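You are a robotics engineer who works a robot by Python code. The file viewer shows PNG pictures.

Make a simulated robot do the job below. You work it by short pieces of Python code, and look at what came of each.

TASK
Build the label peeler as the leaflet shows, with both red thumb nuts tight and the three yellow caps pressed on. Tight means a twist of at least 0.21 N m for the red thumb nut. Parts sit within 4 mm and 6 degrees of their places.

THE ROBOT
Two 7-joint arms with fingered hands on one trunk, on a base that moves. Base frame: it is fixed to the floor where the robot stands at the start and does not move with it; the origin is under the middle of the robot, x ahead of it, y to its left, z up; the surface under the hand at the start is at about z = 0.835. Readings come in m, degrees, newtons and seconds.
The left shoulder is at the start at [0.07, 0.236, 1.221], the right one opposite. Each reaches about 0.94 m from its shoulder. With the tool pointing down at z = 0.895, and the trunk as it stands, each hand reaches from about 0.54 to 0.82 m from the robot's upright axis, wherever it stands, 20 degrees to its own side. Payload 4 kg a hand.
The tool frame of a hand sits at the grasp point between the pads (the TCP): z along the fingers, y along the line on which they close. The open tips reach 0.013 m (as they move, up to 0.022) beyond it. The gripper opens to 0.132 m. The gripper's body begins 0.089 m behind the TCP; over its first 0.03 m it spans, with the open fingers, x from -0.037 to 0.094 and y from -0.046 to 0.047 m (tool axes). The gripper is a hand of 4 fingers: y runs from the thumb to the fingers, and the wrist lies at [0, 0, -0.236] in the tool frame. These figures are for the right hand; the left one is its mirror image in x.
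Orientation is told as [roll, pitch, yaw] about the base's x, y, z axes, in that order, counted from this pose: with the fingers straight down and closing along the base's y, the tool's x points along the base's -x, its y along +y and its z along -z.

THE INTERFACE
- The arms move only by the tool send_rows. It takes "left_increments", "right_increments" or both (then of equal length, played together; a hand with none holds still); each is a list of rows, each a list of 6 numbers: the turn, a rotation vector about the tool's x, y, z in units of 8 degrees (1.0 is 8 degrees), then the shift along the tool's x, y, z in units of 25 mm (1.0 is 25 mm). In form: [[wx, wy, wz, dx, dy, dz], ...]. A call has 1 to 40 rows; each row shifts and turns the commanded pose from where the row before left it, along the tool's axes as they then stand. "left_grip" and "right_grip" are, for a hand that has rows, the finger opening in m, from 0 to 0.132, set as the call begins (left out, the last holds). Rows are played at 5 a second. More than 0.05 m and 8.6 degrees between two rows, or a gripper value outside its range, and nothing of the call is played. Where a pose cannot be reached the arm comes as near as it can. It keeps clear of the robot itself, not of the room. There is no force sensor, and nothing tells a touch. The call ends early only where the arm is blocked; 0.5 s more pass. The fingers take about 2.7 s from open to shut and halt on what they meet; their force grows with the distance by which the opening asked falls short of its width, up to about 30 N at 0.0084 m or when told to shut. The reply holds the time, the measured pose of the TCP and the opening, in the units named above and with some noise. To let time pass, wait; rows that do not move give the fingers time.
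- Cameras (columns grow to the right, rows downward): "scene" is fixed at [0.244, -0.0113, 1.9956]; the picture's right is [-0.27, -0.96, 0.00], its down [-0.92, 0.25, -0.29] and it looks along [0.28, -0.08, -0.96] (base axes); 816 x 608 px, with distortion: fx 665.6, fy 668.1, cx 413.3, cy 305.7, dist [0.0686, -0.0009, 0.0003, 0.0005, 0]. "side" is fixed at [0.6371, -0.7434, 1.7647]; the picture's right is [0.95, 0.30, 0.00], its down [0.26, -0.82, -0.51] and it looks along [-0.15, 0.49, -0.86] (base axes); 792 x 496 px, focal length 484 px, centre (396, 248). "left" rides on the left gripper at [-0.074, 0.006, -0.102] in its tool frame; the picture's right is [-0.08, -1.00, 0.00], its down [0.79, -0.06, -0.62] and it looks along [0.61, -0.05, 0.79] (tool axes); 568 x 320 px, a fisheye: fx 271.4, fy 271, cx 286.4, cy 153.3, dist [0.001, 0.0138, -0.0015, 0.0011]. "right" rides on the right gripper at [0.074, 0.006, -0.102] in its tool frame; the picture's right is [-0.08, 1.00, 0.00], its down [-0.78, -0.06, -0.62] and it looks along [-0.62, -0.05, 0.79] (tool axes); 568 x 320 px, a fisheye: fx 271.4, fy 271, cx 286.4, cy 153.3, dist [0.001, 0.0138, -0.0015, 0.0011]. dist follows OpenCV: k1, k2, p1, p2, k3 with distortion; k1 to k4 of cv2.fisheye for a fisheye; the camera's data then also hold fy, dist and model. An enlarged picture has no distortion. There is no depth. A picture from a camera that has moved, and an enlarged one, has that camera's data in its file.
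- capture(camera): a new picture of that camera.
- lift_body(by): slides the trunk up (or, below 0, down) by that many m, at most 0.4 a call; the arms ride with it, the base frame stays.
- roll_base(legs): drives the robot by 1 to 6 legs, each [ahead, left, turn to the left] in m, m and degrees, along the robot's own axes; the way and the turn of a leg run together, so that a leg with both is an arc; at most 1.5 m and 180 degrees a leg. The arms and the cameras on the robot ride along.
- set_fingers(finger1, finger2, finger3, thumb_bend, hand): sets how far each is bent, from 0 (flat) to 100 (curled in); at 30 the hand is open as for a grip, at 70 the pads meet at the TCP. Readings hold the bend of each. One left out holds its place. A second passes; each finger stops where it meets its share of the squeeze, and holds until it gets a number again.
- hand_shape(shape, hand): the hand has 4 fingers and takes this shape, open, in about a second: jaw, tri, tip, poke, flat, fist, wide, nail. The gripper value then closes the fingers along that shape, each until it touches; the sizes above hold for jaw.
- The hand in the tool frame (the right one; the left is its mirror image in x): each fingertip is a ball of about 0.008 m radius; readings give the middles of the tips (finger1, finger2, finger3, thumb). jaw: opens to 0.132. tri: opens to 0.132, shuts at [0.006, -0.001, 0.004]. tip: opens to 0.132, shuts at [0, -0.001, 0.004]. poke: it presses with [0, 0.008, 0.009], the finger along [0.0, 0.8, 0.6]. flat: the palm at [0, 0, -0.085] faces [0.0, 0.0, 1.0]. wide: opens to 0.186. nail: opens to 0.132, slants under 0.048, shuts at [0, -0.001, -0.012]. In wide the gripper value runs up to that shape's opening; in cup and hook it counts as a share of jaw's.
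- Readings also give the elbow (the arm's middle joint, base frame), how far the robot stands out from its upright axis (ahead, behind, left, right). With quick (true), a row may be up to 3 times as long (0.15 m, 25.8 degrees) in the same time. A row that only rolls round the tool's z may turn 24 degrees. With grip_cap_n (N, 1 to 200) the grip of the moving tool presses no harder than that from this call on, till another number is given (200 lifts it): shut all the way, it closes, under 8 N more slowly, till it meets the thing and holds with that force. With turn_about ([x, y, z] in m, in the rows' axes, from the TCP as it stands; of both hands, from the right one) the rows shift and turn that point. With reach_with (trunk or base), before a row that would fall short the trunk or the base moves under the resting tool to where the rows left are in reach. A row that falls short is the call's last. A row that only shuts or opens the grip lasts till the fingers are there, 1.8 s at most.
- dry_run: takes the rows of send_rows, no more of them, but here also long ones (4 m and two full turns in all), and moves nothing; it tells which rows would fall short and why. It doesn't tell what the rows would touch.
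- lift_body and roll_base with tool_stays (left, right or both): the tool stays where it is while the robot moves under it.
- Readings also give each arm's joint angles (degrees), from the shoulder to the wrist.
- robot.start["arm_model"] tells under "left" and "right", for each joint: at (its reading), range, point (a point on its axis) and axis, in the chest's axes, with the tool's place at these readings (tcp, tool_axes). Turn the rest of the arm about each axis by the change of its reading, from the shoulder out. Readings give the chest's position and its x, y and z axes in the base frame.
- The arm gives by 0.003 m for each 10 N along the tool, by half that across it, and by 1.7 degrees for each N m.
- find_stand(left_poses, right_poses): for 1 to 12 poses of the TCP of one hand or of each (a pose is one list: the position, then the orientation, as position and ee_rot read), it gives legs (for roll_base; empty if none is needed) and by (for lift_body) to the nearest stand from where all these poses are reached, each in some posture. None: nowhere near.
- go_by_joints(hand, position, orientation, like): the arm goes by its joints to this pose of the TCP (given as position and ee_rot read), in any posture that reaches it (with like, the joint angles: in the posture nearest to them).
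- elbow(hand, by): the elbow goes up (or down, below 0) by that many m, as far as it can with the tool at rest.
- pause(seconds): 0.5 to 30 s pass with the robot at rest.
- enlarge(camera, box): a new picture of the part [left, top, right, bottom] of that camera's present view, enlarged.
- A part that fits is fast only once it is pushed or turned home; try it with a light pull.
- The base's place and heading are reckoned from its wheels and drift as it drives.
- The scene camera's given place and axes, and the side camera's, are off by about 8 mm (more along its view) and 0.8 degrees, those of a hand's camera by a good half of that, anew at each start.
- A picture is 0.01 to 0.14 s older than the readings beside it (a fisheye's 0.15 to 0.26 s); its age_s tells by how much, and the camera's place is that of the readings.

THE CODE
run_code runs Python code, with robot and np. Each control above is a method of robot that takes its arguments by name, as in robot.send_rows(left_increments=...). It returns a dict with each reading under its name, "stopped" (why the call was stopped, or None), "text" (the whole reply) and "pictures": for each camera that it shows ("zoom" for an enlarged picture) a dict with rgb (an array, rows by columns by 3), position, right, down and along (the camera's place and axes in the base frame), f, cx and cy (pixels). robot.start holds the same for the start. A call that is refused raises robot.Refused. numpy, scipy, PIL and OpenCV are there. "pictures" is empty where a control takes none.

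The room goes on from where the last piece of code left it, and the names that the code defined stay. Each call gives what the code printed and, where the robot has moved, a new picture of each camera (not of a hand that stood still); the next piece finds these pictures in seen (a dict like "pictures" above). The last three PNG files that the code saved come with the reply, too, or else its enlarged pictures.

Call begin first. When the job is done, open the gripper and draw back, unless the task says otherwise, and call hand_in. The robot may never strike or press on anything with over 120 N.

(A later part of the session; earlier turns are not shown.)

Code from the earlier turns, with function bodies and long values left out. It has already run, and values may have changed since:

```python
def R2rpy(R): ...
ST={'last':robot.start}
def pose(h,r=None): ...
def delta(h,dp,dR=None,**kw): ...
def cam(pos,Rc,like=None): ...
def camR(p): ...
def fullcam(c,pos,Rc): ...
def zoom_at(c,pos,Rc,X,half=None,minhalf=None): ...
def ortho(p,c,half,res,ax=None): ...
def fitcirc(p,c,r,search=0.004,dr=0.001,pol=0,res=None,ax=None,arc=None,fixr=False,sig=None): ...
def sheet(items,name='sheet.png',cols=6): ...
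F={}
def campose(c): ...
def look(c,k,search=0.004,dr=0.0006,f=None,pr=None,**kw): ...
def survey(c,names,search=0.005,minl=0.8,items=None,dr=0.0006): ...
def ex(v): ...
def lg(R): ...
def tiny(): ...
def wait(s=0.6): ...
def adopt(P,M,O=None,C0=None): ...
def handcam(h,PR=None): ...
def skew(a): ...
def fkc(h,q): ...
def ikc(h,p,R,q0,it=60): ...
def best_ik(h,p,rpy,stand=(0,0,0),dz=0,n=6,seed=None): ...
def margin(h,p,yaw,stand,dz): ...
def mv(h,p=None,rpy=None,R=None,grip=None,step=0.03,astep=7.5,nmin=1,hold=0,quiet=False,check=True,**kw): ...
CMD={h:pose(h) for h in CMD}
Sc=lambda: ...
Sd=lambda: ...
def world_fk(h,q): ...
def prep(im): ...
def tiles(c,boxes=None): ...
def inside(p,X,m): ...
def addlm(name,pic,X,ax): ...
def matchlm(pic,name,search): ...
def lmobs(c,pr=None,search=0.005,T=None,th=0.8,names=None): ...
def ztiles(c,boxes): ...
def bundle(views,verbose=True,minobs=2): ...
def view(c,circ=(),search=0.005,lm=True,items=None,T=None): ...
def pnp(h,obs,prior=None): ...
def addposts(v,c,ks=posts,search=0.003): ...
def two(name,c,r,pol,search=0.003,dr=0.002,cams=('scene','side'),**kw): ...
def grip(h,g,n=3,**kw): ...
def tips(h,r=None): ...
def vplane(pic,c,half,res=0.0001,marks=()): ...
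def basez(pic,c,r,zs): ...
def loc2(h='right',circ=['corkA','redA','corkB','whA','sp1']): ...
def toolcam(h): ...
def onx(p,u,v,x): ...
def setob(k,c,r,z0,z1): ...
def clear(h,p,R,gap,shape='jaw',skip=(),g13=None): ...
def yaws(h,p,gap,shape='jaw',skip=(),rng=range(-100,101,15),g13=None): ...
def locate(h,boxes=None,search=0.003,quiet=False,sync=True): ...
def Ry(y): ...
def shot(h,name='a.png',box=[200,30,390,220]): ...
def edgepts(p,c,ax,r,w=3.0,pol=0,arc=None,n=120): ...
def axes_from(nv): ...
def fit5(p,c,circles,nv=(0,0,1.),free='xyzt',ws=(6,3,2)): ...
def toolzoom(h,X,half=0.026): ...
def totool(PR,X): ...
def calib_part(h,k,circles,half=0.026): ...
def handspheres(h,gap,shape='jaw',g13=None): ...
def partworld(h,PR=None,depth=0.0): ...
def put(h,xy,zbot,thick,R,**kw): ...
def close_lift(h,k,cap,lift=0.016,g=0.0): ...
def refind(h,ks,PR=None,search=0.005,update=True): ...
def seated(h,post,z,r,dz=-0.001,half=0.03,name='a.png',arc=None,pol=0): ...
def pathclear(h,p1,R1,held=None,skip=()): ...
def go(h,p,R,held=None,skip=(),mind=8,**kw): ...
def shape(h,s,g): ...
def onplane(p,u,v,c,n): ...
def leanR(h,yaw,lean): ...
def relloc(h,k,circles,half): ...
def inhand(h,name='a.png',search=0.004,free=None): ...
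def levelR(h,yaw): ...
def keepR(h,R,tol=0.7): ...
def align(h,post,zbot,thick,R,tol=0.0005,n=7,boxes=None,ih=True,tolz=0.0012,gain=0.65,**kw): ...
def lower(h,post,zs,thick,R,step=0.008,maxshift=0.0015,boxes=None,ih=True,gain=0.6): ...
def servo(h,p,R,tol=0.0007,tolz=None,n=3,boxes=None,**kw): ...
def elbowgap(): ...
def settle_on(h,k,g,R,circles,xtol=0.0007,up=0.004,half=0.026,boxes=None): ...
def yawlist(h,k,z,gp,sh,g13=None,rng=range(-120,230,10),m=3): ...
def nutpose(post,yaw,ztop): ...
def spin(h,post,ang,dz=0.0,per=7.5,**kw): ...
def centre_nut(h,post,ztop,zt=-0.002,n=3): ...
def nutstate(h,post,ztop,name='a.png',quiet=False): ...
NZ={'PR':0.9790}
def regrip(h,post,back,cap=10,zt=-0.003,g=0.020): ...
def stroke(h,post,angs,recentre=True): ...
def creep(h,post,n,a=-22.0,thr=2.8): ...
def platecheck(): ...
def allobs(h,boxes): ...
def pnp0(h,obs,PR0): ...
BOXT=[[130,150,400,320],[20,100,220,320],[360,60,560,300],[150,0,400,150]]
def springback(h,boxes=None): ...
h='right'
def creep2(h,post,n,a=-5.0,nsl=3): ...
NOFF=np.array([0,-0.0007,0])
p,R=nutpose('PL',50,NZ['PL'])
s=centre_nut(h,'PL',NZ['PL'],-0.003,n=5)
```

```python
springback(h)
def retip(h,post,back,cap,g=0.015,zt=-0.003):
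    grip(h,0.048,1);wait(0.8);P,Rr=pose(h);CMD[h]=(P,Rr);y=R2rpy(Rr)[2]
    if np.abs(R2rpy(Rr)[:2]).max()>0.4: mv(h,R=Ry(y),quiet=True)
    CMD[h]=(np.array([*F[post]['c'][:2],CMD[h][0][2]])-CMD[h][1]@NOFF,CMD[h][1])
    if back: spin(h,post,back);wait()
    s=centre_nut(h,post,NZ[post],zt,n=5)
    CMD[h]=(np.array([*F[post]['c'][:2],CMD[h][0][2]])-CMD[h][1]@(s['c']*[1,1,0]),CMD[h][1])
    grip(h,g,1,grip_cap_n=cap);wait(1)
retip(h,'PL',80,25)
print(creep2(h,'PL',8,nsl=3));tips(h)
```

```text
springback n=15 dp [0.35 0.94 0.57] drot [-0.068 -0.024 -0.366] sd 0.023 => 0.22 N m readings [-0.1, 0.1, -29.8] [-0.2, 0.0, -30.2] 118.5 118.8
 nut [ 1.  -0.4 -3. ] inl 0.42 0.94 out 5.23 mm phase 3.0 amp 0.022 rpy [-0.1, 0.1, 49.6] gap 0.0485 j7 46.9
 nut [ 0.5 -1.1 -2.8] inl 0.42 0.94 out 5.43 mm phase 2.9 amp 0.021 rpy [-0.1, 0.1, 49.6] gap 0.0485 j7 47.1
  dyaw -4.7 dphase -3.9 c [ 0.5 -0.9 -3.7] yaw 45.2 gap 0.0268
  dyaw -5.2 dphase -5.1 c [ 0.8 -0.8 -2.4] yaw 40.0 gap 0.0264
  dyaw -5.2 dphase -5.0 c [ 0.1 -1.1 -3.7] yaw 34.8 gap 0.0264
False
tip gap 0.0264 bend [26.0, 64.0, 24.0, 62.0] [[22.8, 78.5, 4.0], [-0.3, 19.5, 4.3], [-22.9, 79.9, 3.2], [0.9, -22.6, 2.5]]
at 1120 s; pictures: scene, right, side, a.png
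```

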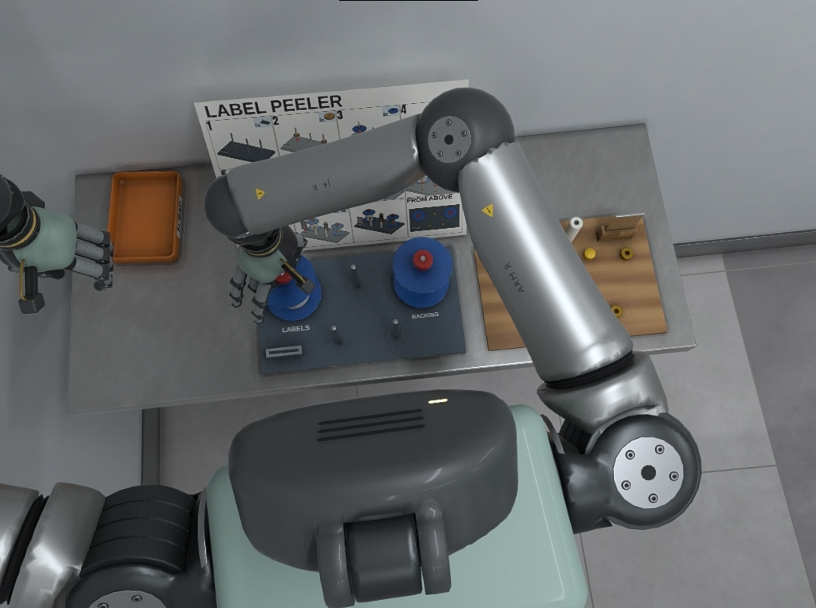

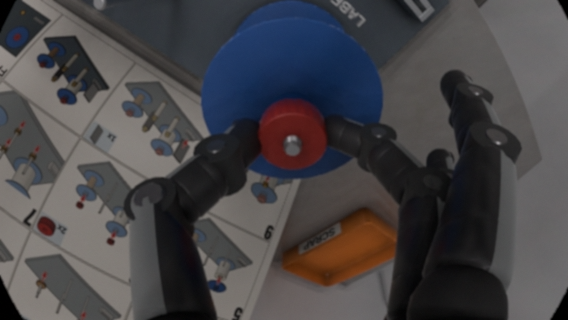

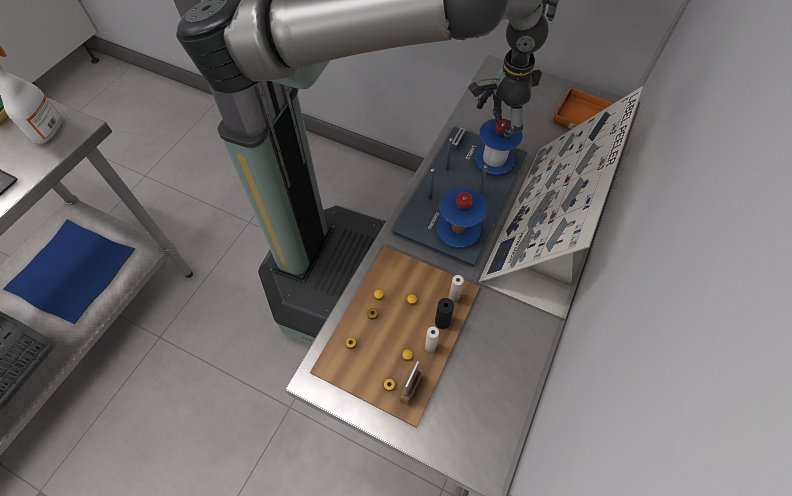

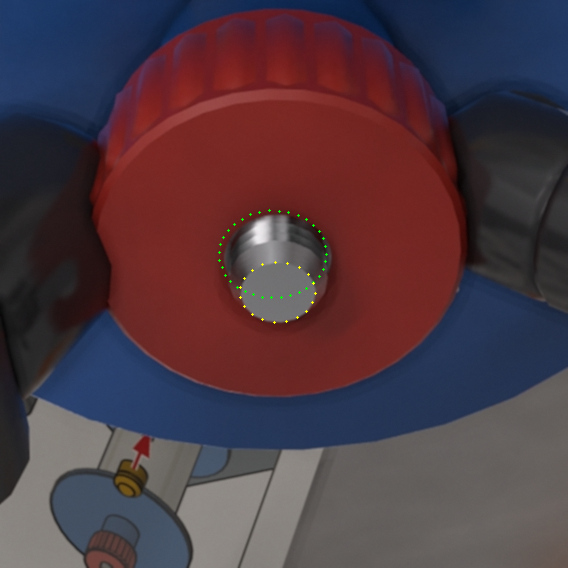

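```python
springback(h)
retip(h,'PL',15,200,g=0.0);tips(h)
print(creep2(h,'PL',8,nsl=4));tips(h)
```

```text
springback n=16 dp [-0.25 -0.48  0.72] drot [-0.023 -0.066 -0.16 ] sd 0.017 => 0.09 N m readings [-0.3, 0.2, 34.8] [-0.3, 0.2, 34.7] 60.0 60.2
 nut [ 0.6 -0.5 -3.9] inl 0.43 0.94 out 5.10 mm phase 5.0 amp 0.021 rpy [0.1, -0.1, 49.7] gap 0.0476 j7 46.9
tip gap 0.026 bend [20.0, 63.0, 14.0, 62.0] [[22.8, 83.6, 1.6], [0.0, 21.1, 5.3], [-23.2, 88.4, -0.8], [-0.5, -21.0, 2.8]]
  dyaw -4.8 dphase -1.8 c [-0.4 -0.1 -3.7] yaw 45.2 gap 0.0261
  dyaw -4.8 dphase -0.3 c [-0.3  0.  -3.7] yaw 40.4 gap 0.0261
  dyaw -5.1 dphase -0.1 c [-0.4  0.1 -3.2] yaw 35.3 gap 0.0261
  dyaw -5.0 dphase -0.4 c [-0.3  0.1 -3.1] yaw 30.3 gap 0.0261
  dyaw -5.0 dphase -0.6 c [-0.3  0.1 -3.1] yaw 25.3 gap 0.0261
  dyaw -5.5 dphase -3.5 c [-2.5  0.1 -2.2] yaw 19.8 gap 0.026
  dyaw -4.7 dphase -4.3 c [-3.9 -0.2 -1.9] yaw 15.1 gap 0.0258
  dyaw -5.0 dphase -4.7 c [-3.7 -0.3 -1.9] yaw 10.1 gap 0.0264
True
tip gap 0.0264 bend [26.0, 63.0, 14.0, 62.0] [[23.9, 79.2, 3.6], [0.0, 21.1, 5.3], [-23.2, 88.4, -0.8], [-0.5, -21.0, 2.8]]
at 1137 s; pictures: scene, right, side, a.png
```

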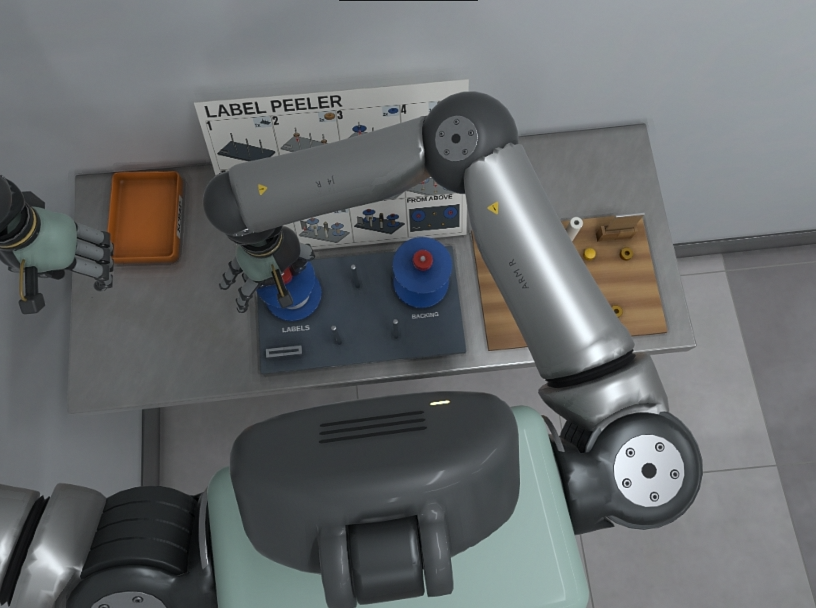

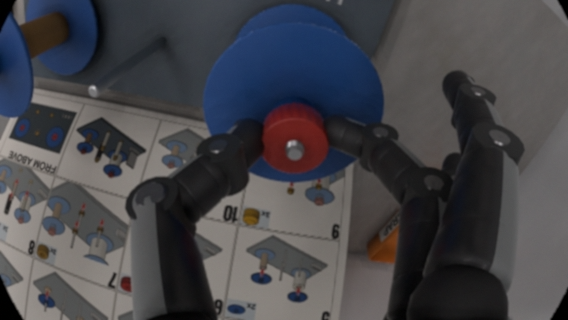

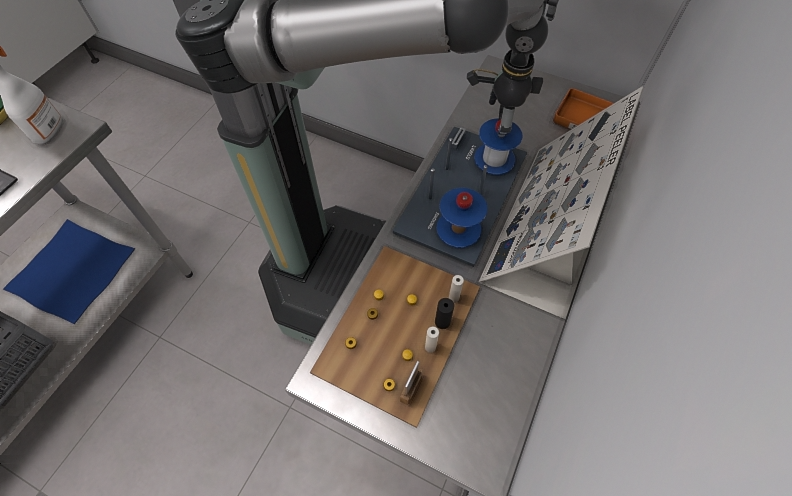

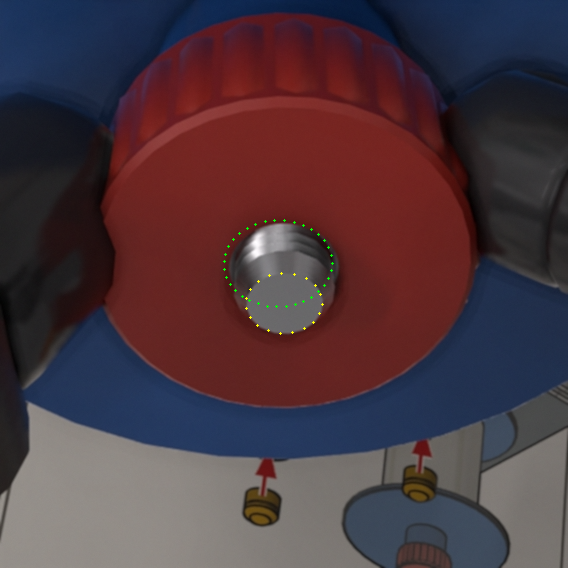

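```python
springback(h)
retip(h,'PL',40,200,g=0.0);tips(h)
print(creep2(h,'PL',5,nsl=3));tips(h)
```

```text
springback n=27 dp [2.01 0.73 0.3 ] drot [ 0.029 -0.194 -0.435] sd 0.011 => 0.26 N m readings [-0.1, 0.5, 10.1] [-0.3, 0.3, 9.7] 82.3 82.6
 nut [-1.2 -0.8 -2.2] inl 0.43 0.96 out 5.45 mm phase 0.4 amp 0.025 rpy [-0.3, 0.3, 49.9] gap 0.0481 j7 46.9
 nut [ 0.1 -0.5 -2.5] inl 0.46 0.94 out 5.61 mm phase 0.4 amp 0.024 rpy [-0.2, 0.1, 49.9] gap 0.0481 j7 46.7
tip gap 0.0268 bend [18.0, 63.0, 24.0, 62.0] [[23.3, 85.0, 1.9], [-0.1, 20.1, 4.5], [-22.9, 79.9, 3.0], [-0.6, -21.3, 2.7]]
  dyaw -4.9 dphase -4.4 c [ 0.6  0.  -4. ] yaw 45.0 gap 0.0268
  dyaw -4.8 dphase -4.9 c [ 0.7 -0.2 -5.5] yaw 40.2 gap 0.0268
  dyaw -4.9 dphase -4.5 c [-0.3  0.2 -5. ] yaw 35.3 gap 0.027
False
tip gap 0.027 bend [18.0, 63.0, 27.0, 62.0] [[23.3, 85.0, 1.9], [0.0, 20.1, 3.9], [-22.5, 77.2, 3.0], [0.3, -20.5, 2.3]]
at 1151 s; pictures: scene, right, side, a.png
```

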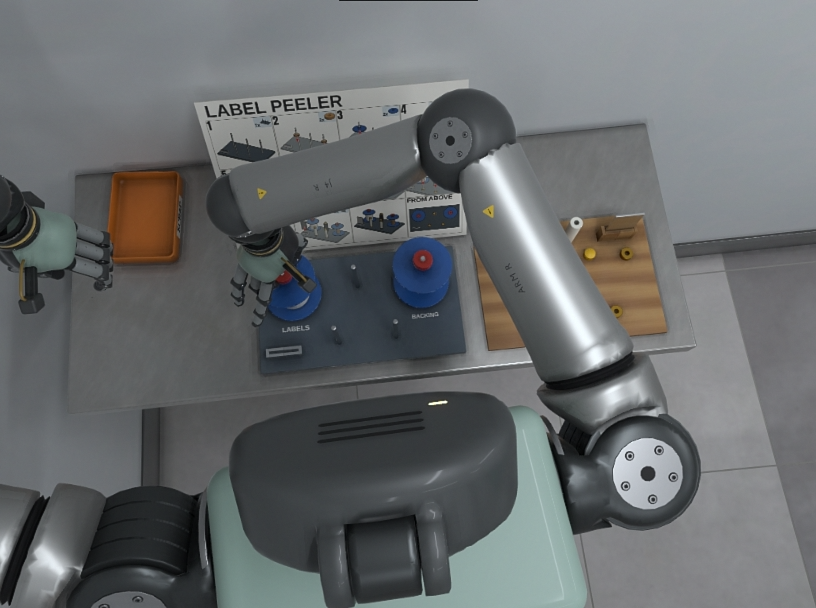

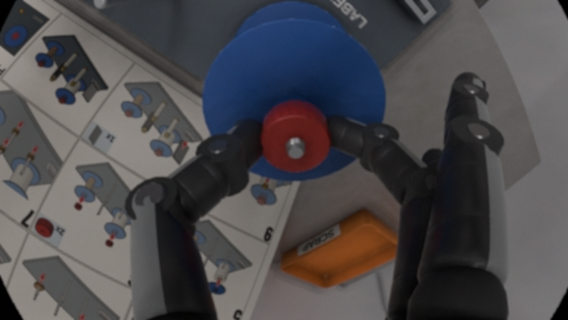

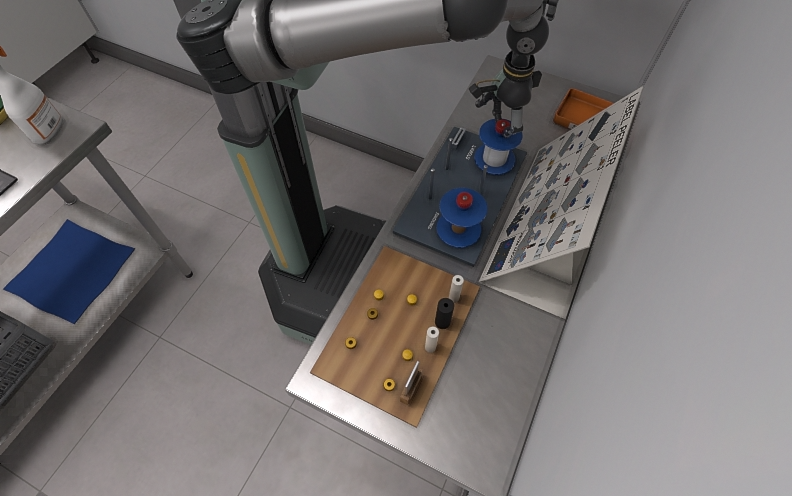

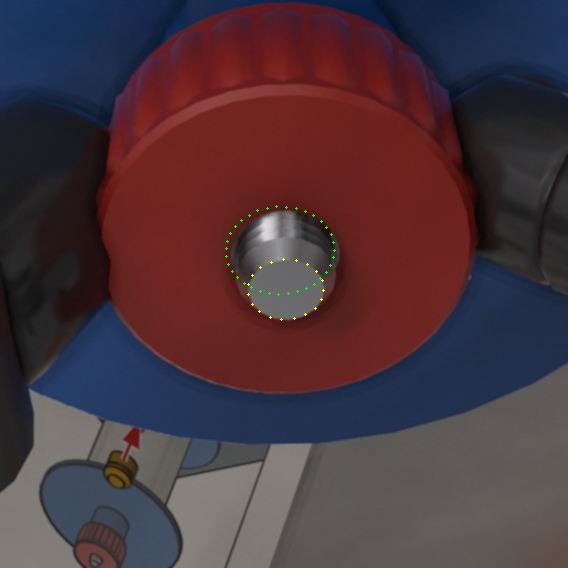

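```python
grip(h,0.048,1);wait(0.8);CMD[h]=pose(h)
mv(h,CMD[h][0]+[0,0,0.03],step=0.012,quiet=True);wait()
shape(h,'jaw',0.048);NOFF=np.array([0,0.001,0]);NZ['PL']=0.9742
p,R=nutpose('PL',50,NZ['PL'])
mv(h,p+[0,0,0.010],R=R,step=0.01,quiet=True);wait();locate(h,BOXT)
mv(h,p,R=R,step=0.006,quiet=True);wait()
retip(h,'PL',0,200,g=0.0,zt=-0.003);wait(0.5);tips(h);nutstate(h,'PL',NZ['PL'],name='b.png')
print(creep2(h,'PL',6,nsl=3));tips(h)
```

```text
loc right 16 [0.6367 0.0872 0.9844] [-0.06 -0.25 50.  ] -cmd [-0.5  0.4  2.2] -meas [ 0.6 -0.4 -0.4] sd [0.08 0.09 0.1 ]
 nut [-0.4  2.3 -3.4] inl 0.57 0.93 out 5.44 mm phase 1.4 amp 0.025 rpy [0.0, -0.1, 49.9] gap 0.0483 j7 46.2
 nut [-1.   2.  -0.8] inl 0.49 0.94 out 5.76 mm phase 1.2 amp 0.025 rpy [0.0, -0.1, 49.9] gap 0.0483 j7 46.2
 nut [ 0.8  1.5 -3.7] inl 0.54 0.94 out 5.42 mm phase 1.4 amp 0.025 rpy [0.0, -0.1, 49.9] gap 0.0483 j7 46.2
 nut [ 0.9  1.5 -3.6] inl 0.49 0.93 out 5.49 mm phase 1.3 amp 0.024 rpy [0.0, -0.1, 49.9] gap 0.0483 j7 46.2
 nut [ 0.8  0.4 -3.8] inl 0.47 0.94 out 5.26 mm phase 1.3 amp 0.025 rpy [0.0, -0.1, 49.9] gap 0.0483 j7 46.3
jaw gap 0.014 bend [79.0, 59.0, 78.0, 64.0] [[23.1, -11.7, -1.7], [0.2, 25.9, 4.4], [-22.9, -8.3, -2.5], [-0.4, -16.1, 1.5]]
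 nut [-0.7  5.2 -2.5] inl 0.39 0.79 out 5.40 mm phase 5.7 amp 0.019 rpy [0.0, -0.2, 49.9] gap 0.014 j7 46.1
  dyaw -5.3 dphase 5.5 c [-0.2  5.6 -1.9] yaw 44.6 gap 0.0115
  dyaw -4.6 dphase -5.5 c [-0.2  5.5 -2.4] yaw 40.0 gap 0.0111
  dyaw -5.0 dphase 1.0 c [ 0.6  5.4 -2.9] yaw 35.0 gap 0.0104
  dyaw -4.9 dphase 0.4 c [ 1.4  5.5 -3.5] yaw 30.1 gap 0.0099
  dyaw -4.6 dphase -0.1 c [ 1.8  5.5 -3.6] yaw 25.5 gap 0.0099
  dyaw -5.3 dphase 0.9 c [ 1.9  5.3 -3.6] yaw 20.2 gap 0.0098
True
jaw gap 0.0098 bend [79.0, 59.0, 78.0, 65.0] [[23.7, -12.8, -2.6], [-0.8, 25.5, 5.1], [-22.8, -9.8, -1.2], [0.0, -16.2, 1.9]]
at 1178 s; pictures: scene, right, side, b.png, a.png
```

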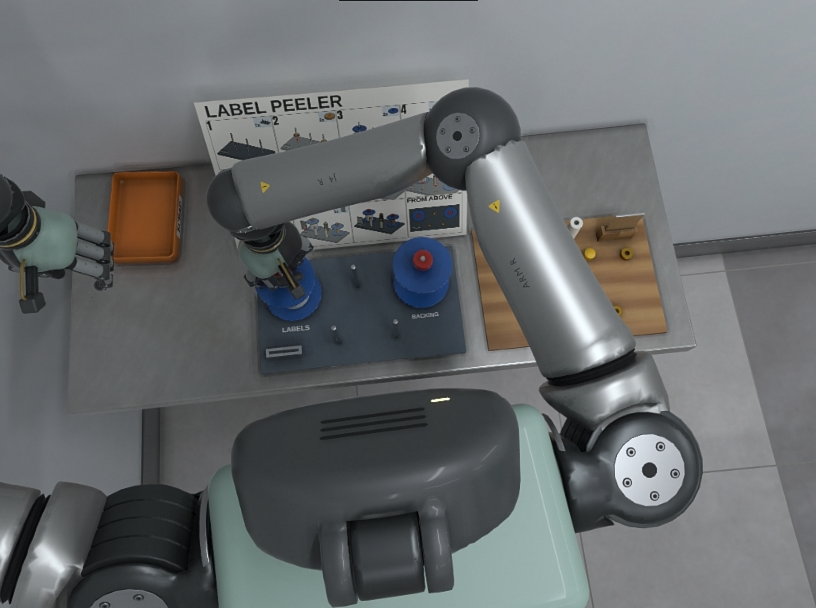

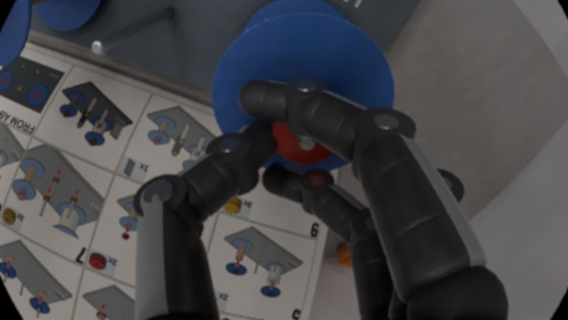

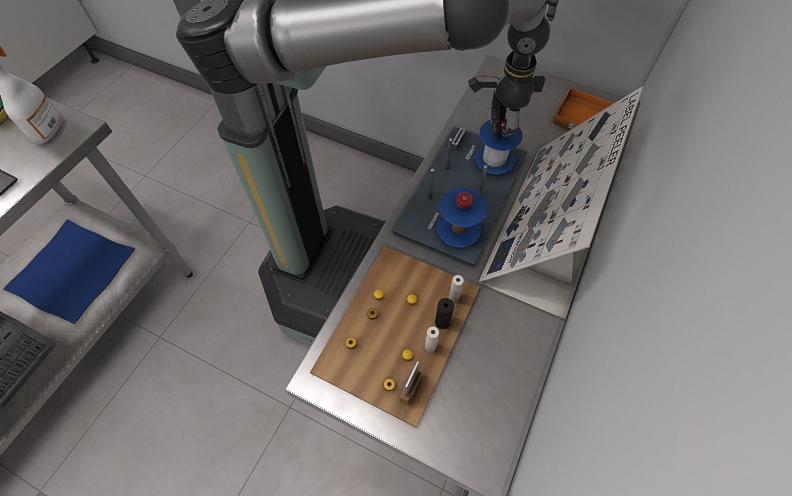

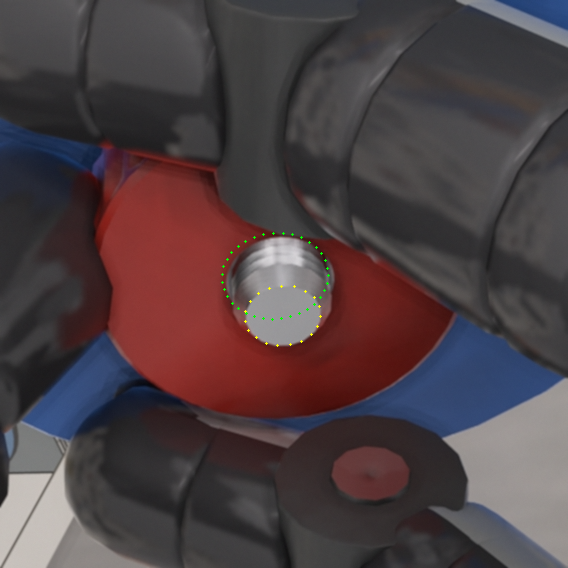

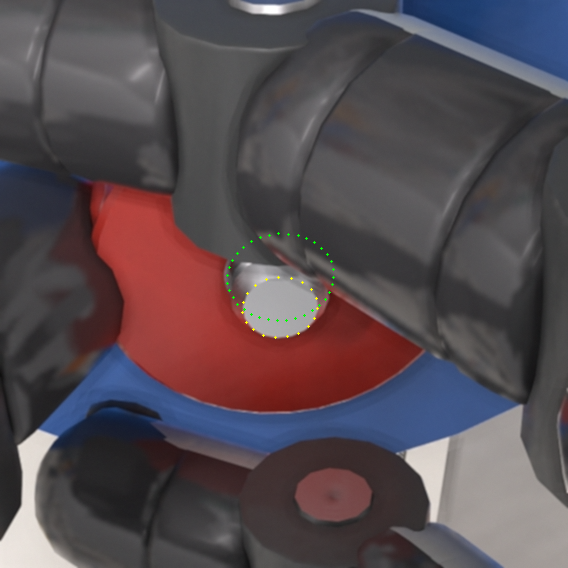

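```python
PR0=pose(h);y0=ST['last'][h+'_ee_rot'];a=allobs(h,BOXT)
grip(h,0.048,1);wait(2.0);b=allobs(h,BOXT);ks=[k for k in a if k in b]
xa,sd=pnp0(h,{k:a[k] for k in ks},PR0);xb,_=pnp0(h,{k:b[k] for k in ks},PR0);d=xb-xa
print(len(ks),(d[:3]*1000).round(2),np.degrees(d[3:]).round(3),'=> %.2f'%(-np.degrees(d[5])/1.7),y0,ST['last'][h+'_ee_rot']);tips(h)
CMD[h]=pose(h);CMD[h]=(np.array([*F['PL']['c'][:2],CMD[h][0][2]])-CMD[h][1]@NOFF,CMD[h][1])
spin(h,'PL',49.9-ST['last'][h+'_ee_rot'][2]);wait();s=nutstate(h,'PL',NZ['PL'])
```

```text
18 [-2.37  3.23  0.66] [ 0.139  0.033 -0.404] => 0.24 [-0.3, 0.0, 20.2] [-0.2, 0.0, 19.7]
jaw gap 0.0483 bend [55.0, 55.0, 56.0, 55.0] [[21.9, 32.1, 4.7], [-0.1, 31.5, 5.6], [-23.6, 31.2, 4.8], [-0.3, -33.5, 3.1]]
 nut [ 0.   1.  -1.7] inl 0.47 0.94 out 5.49 mm phase 5.9 amp 0.023 rpy [-0.3, -0.1, 50.1] gap 0.0485 j7 46.3
at 1185 s; pictures: scene, right, side, a.png
```

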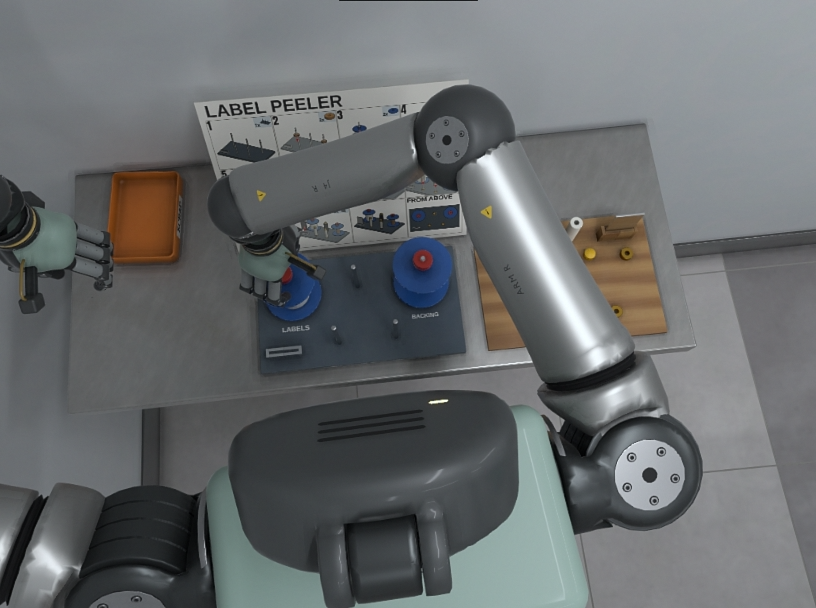

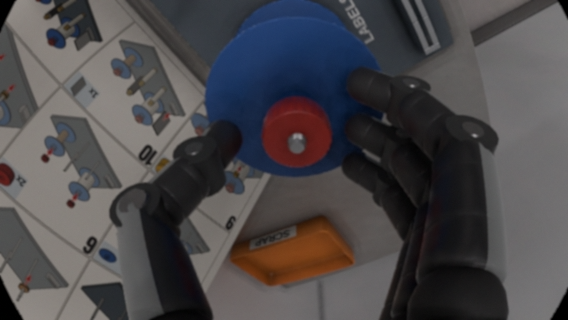

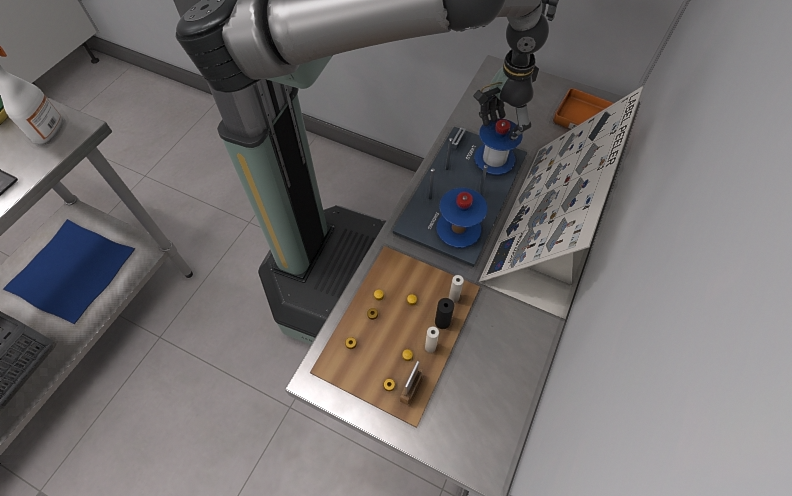

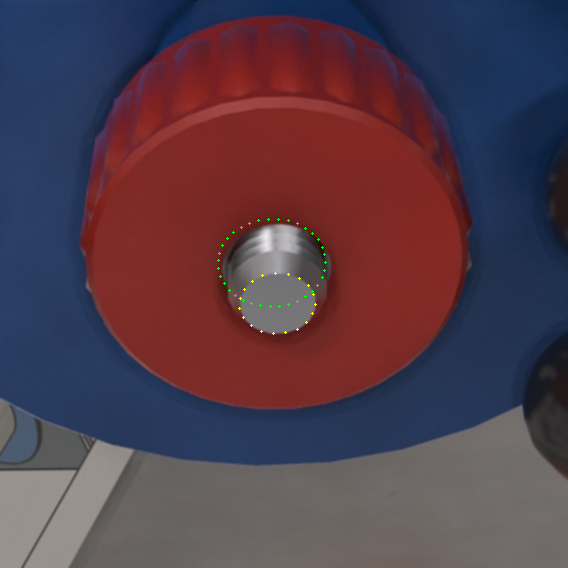

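```python
CMD[h]=pose(h)
mv(h,CMD[h][0]+[0,0,0.03],step=0.012,quiet=True);wait()
shape(h,'tri',0.048);tips(h);NOFF=np.array([0.008,-0.0007,0])
p,R=nutpose('PL',50,NZ['PL'])
mv(h,p+[0,0,0.012],R=R,step=0.01,quiet=True);wait();locate(h,BOXT);tiny()
```

```text
tri gap 0.0468 bend [56.0, 56.0, 1.0, 56.0] [[22.9, 31.9, 4.9], [-0.3, 30.1, 5.1], [-23.0, 103.1, -12.2], [0.2, -33.4, 3.8]]
 loc right 14 [0.64   0.0945 0.9836] [-0.25 -0.1  50.04] -cmd [-1.   0.5 -0.6] -meas [ 0.  -1.5 -0.2] sd [0.08 0.09 0.1 ]
at 1192 s; pictures: scene, right, side, t.png
```

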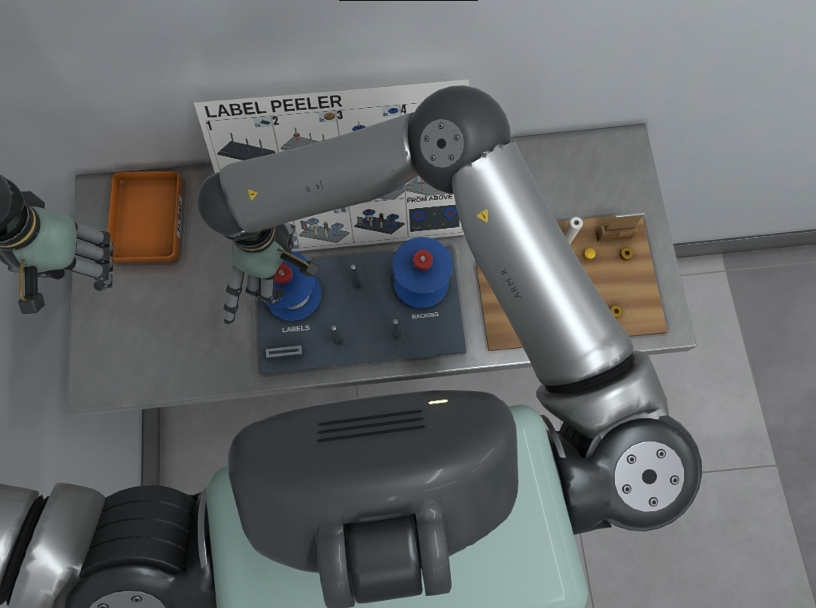

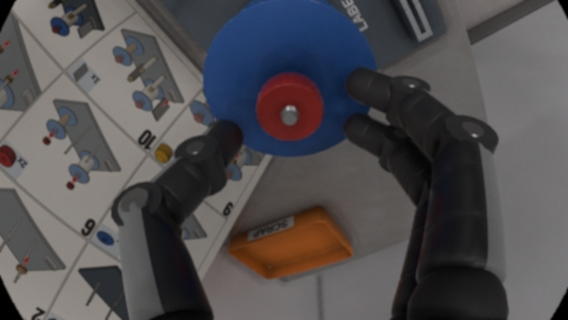

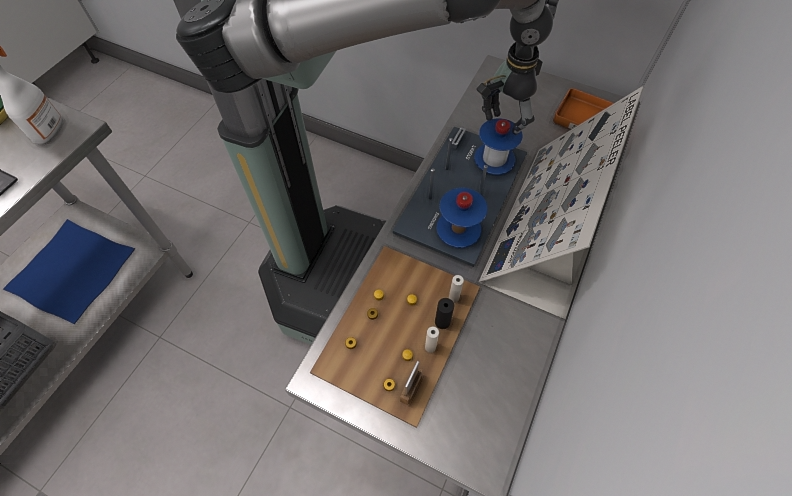

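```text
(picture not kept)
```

```python
NOFF=np.array([0.006,-0.0007,0])
def twist(h,post,ang=-12,cap=200,g=0.0,yaw=50,zt=-0.003):
    s=centre_nut(h,post,NZ[post],zt,n=4);s=nutstate(h,post,NZ[post],quiet=True);y0=ST['last'][h+'_ee_rot'][2]
    CMD[h]=(np.array([*F[post]['c'][:2],CMD[h][0][2]])-CMD[h][1]@(s['c']*[1,1,0]),CMD[h][1])
    grip(h,g,1,grip_cap_n=cap);wait(1.2);tips(h);s1=nutstate(h,post,NZ[post],name='b.png',quiet=True)
    spin(h,post,ang,per=3.0);wait(0.5);tips(h);s2=nutstate(h,post,NZ[post],name='c.png',quiet=True);print(' c',(s1['c']*1000).round(1),(s2['c']*1000).round(1))
    PR0=pose(h);a=allobs(h,BOXT)
    grip(h,0.048,1);wait(1.5);b=allobs(h,BOXT);ks=[k for k in a if k in b]
    xa,sd=pnp0(h,{k:a[k] for k in ks},PR0);xb,_=pnp0(h,{k:b[k] for k in ks},PR0);d=xb-xa
    CMD[h]=pose(h)
    if np.abs(R2rpy(CMD[h][1])[:2]).max()>0.4: mv(h,R=Ry(R2rpy(CMD[h][1])[2]),quiet=True)
    CMD[h]=(np.array([*F[post]['c'][:2],CMD[h][0][2]])-CMD[h][1]@NOFF,CMD[h][1])
    spin(h,post,yaw-R2rpy(CMD[h][1])[2]);wait();s3=nutstate(h,post,NZ[post],quiet=True);y3=ST['last'][h+'_ee_rot'][2]
    adv=((s3['phase']-y3)-(s['phase']-y0)+1.5)%15-1.5
    print('>>> springback',len(ks),(d[:3]*1000).round(2),np.degrees(d[3:]).round(3),'=> %.2f N m'%(-np.degrees(d[5])/1.7),'advance %.1f'%adv)
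    return adv
p,R=nutpose('PL',50,NZ['PL']);mv(h,p,R=R,step=0.006,quiet=True);wait()
twist(h,'PL')
```

```text
nut [ 6.1  0.3 -1.3] inl 0.47 0.93 out 5.70 mm phase 5.8 amp 0.023 rpy [0.3, 0.2, 49.9] gap 0.0469 j7 45.9
 nut [ 6.3 -0.9 -2.5] inl 0.40 0.92 out 5.64 mm phase 5.6 amp 0.023 rpy [0.3, 0.2, 49.9] gap 0.0469 j7 46.0
tri gap 0.0209 bend [69.0, 63.0, 20.0, 63.0] [[23.2, 11.2, 3.7], [0.2, 19.5, 5.7], [-22.9, 85.1, 1.5], [0.2, -19.9, 3.8]]
tri gap 0.0207 bend [70.0, 63.0, 26.0, 63.0] [[23.2, 9.0, 3.9], [0.2, 19.5, 5.7], [-23.6, 77.7, 4.7], [0.2, -19.9, 3.8]]
 c [ 5.7  0.3 -3.1] [ 5.7  0.5 -4.9]
>>> springback 14 [0.38 1.44 0.19] [-0.011 -0.093 -0.583] => 0.34 N m advance 1.5
at 1203 s; pictures: scene, right, side, b.png, c.png, a.png
```

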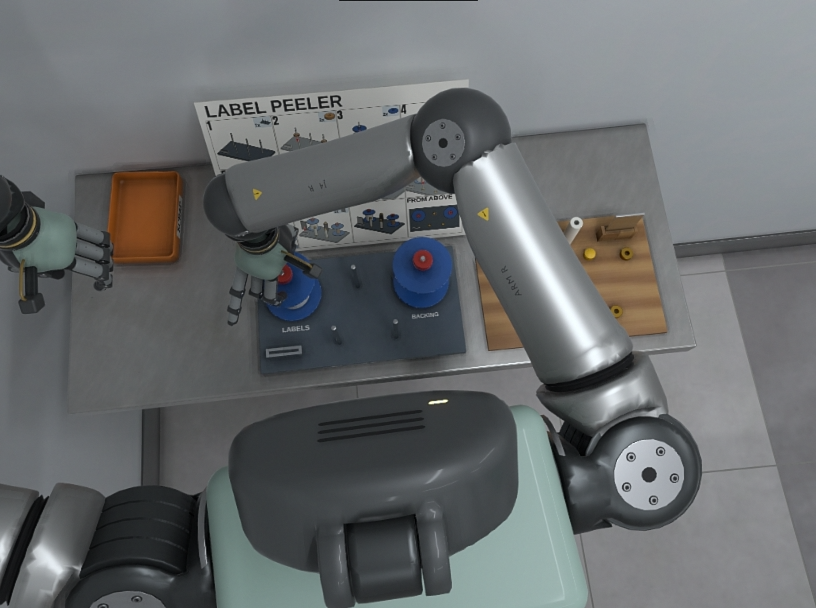

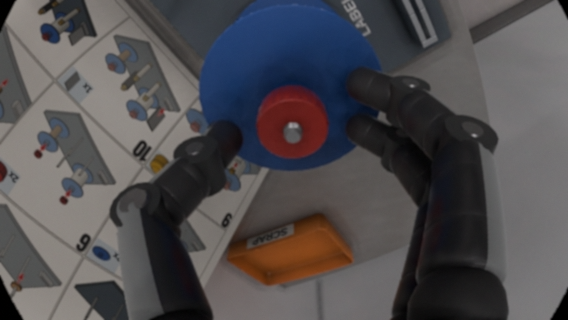

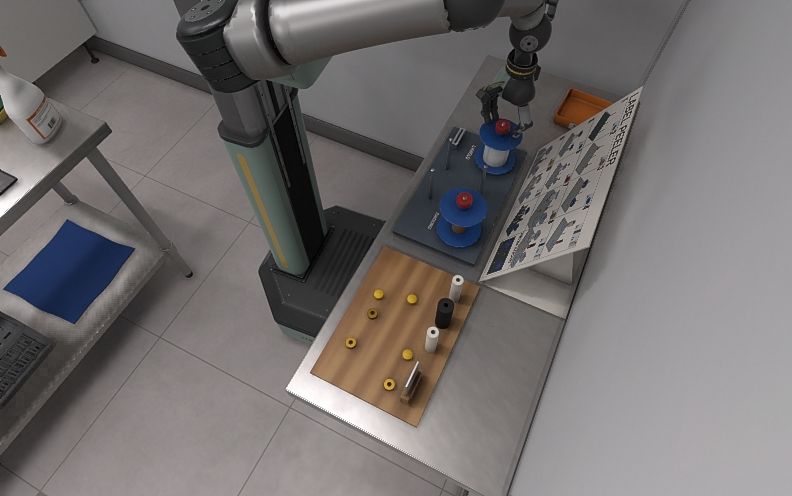

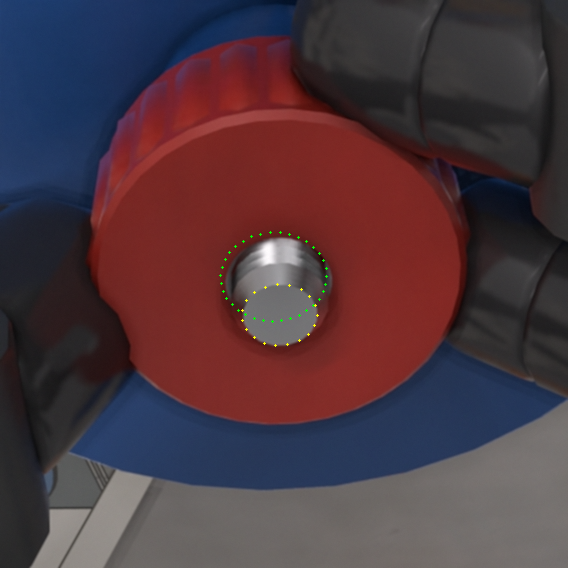

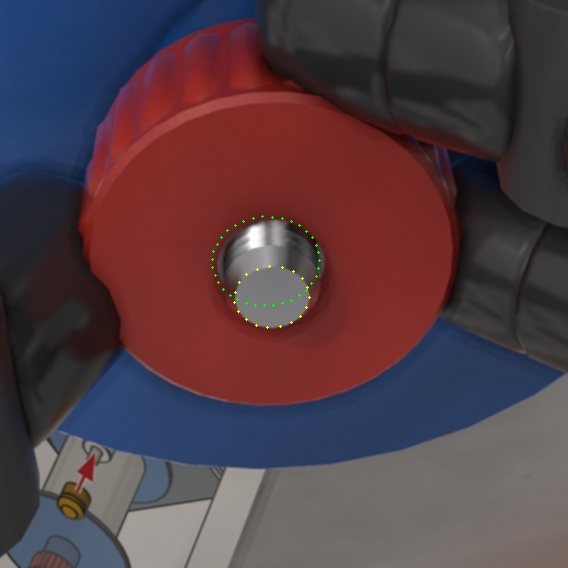

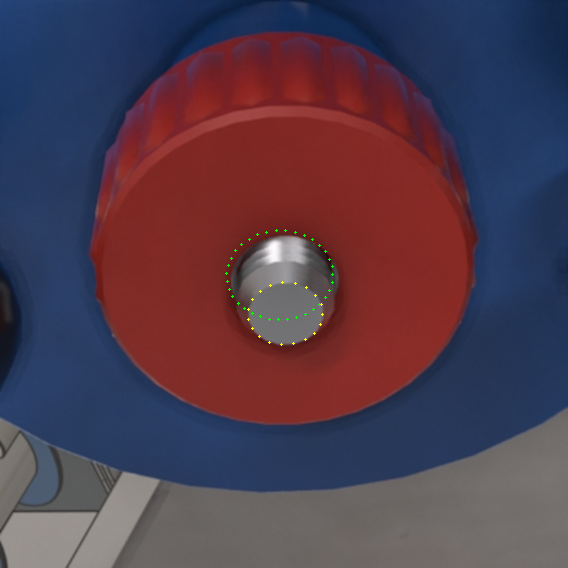

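```python
twist(h,'PL')
CMD[h]=pose(h)
mv(h,CMD[h][0]+[0,0,0.045],step=0.012,quiet=True);wait()
setob('nutL',F['PL']['c'],0.0165,0.96,0.975)
NZ['PR']=0.974
print([(y,clear(h,nutpose('PR',y,0.973)[0],Ry(y),0.048,'tip',['PR','nutR'])) for y in range(-30,90,15)])
p,R=nutpose('PR',50,NZ['PR'])
go(h,p+[0,0,0.045],R);locate(h,BOXT);tiny()
```

```text
nut [ 5.7 -0.6 -1.5] inl 0.43 0.92 out 5.68 mm phase 7.3 amp 0.024 rpy [0.3, 0.1, 50.0] gap 0.0481 j7 45.5
 nut [ 6.  -0.7 -2.6] inl 0.45 0.93 out 5.64 mm phase 7.3 amp 0.023 rpy [0.3, 0.1, 50.0] gap 0.0481 j7 45.5
tri gap 0.022 bend [69.0, 63.0, 24.0, 62.0] [[23.5, 10.2, 4.2], [0.3, 19.1, 4.7], [-23.1, 80.1, 3.2], [-0.2, -20.9, 3.2]]
tri gap 0.0219 bend [70.0, 63.0, 27.0, 62.0] [[22.6, 9.2, 3.4], [0.6, 19.8, 4.3], [-22.7, 77.1, 4.3], [-0.2, -19.9, 1.7]]
 c [ 5.5 -0.4 -2.9] [ 4.9 -0.  -4.3]
>>> springback 14 [ 1.09  1.11 -0.21] [-0.041 -0.118 -0.473] => 0.28 N m advance 1.0
[(-30, (np.float64(12.0), 'dR2')), (-15, (np.float64(12.0), 'dR2')), (0, (np.float64(12.0), 'dR2')), (15, (np.float64(12.0), 'dR2')), (30, (np.float64(12.0), 'dR2')), (45, (np.float64(12.0), 'dR2')), (60, (np.float64(12.0), 'dR2')), (75, (np.float64(12.0), 'dR2'))]
go right [0.604, -0.1341, 1.0198] [0.2, 0.0, 50.1] gap 0.0485 q [121, 23, -126, 120, -56, 14, 38] elb [0.5038, -0.3647, 1.4762] clear (np.float64(28.1), 'nutL')
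 loc right 30 [ 0.6042 -0.1349  1.0195] [ 0.17  0.02 50.16] -cmd [ 0.2 -0.8 -0.3] -meas [ 0.2 -0.8 -0.3] sd [0.1  0.07 0.09]
at 1218 s; pictures: scene, right, side, c.png, a.png, t.png
```

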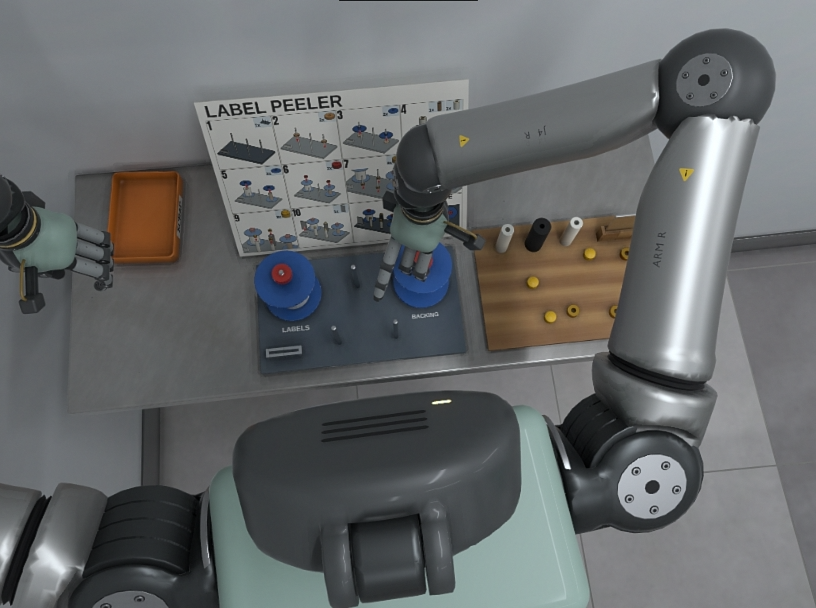

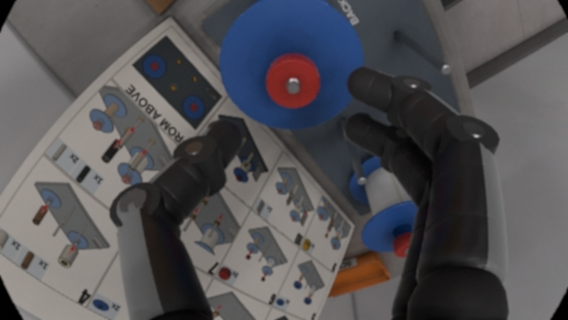

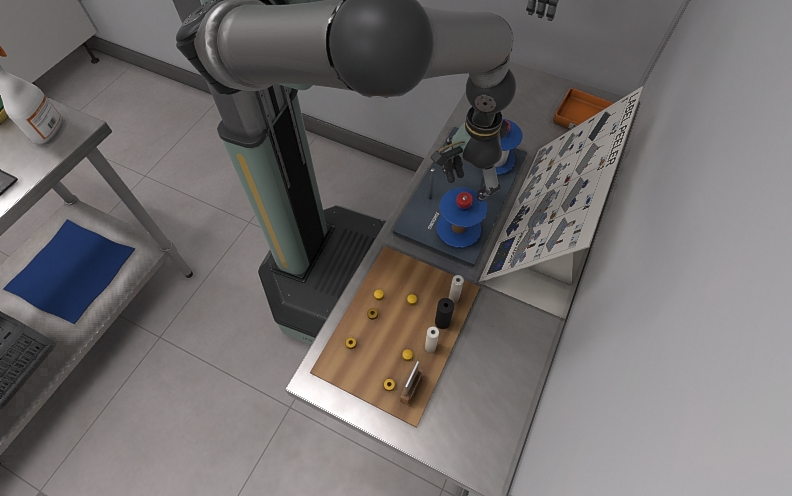

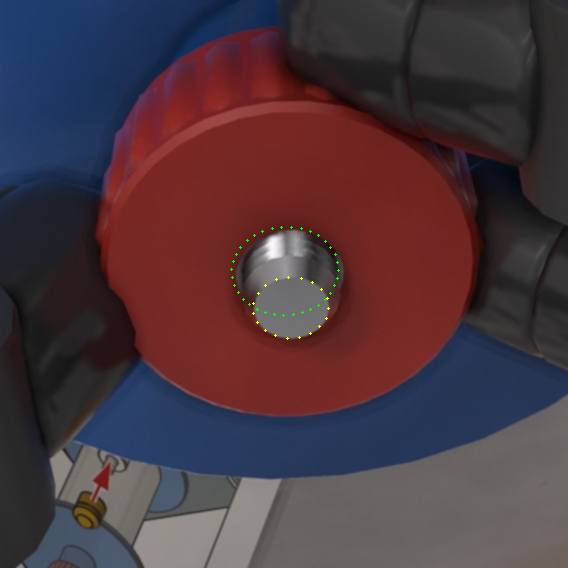

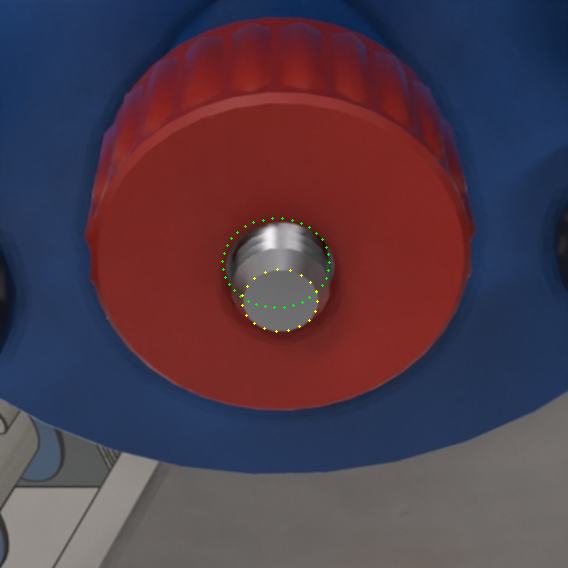

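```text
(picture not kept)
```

```python
mv(h,p+[0,0,0.012],R=R,step=0.01,quiet=True);wait();locate(h,BOXT)
mv(h,p,R=R,step=0.006,quiet=True);wait()
for i in range(3):
    adv=twist(h,'PR')
    if adv<2.5: break
```

```text
loc right 26 [ 0.6011 -0.1354  0.9813] [ 0.19  0.18 49.67] -cmd [-1.9 -0.9 -2.7] -meas [-0.7 -1.1  0.6] sd [0.08 0.06 0.09]
 nut [ 7.4 -1.3 -3.6] inl 0.39 0.88 out 4.64 mm phase -6.6 amp 0.019 rpy [-0.2, 0.0, 50.1] gap 0.0485 j7 37.6
 nut [ 5.8 -0.5 -0.6] inl 0.67 0.89 out 4.94 mm phase -6.7 amp 0.022 rpy [-0.2, 0.0, 50.1] gap 0.0485 j7 37.4
 nut [ 5.2 -1.7 -1.6] inl 0.68 0.88 out 5.02 mm phase -6.9 amp 0.023 rpy [-0.2, 0.0, 50.1] gap 0.0485 j7 37.6
 nut [ 6.8 -1.2 -4.3] inl 0.61 0.90 out 4.83 mm phase -6.7 amp 0.021 rpy [-0.2, 0.0, 50.1] gap 0.0485 j7 37.1
tri gap 0.0219 bend [68.0, 63.0, 19.0, 63.0] [[23.2, 11.4, 3.5], [0.1, 20.2, 3.9], [-22.5, 85.0, 1.5], [-0.7, -20.2, 3.7]]
tri gap 0.0219 bend [69.0, 63.0, 27.0, 63.0] [[23.1, 9.6, 4.3], [-0.3, 20.2, 4.7], [-22.8, 77.1, 3.1], [-0.7, -20.2, 3.7]]
 c [ 5.9  0.1 -4.6] [ 4.6  0.3 -3.6]
>>> springback 23 [1.03 1.26 1.38] [-0.019 -0.1   -0.445] => 0.26 N m advance 0.1
at 1235 s; pictures: scene, right, side, b.png, c.png, a.png
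```

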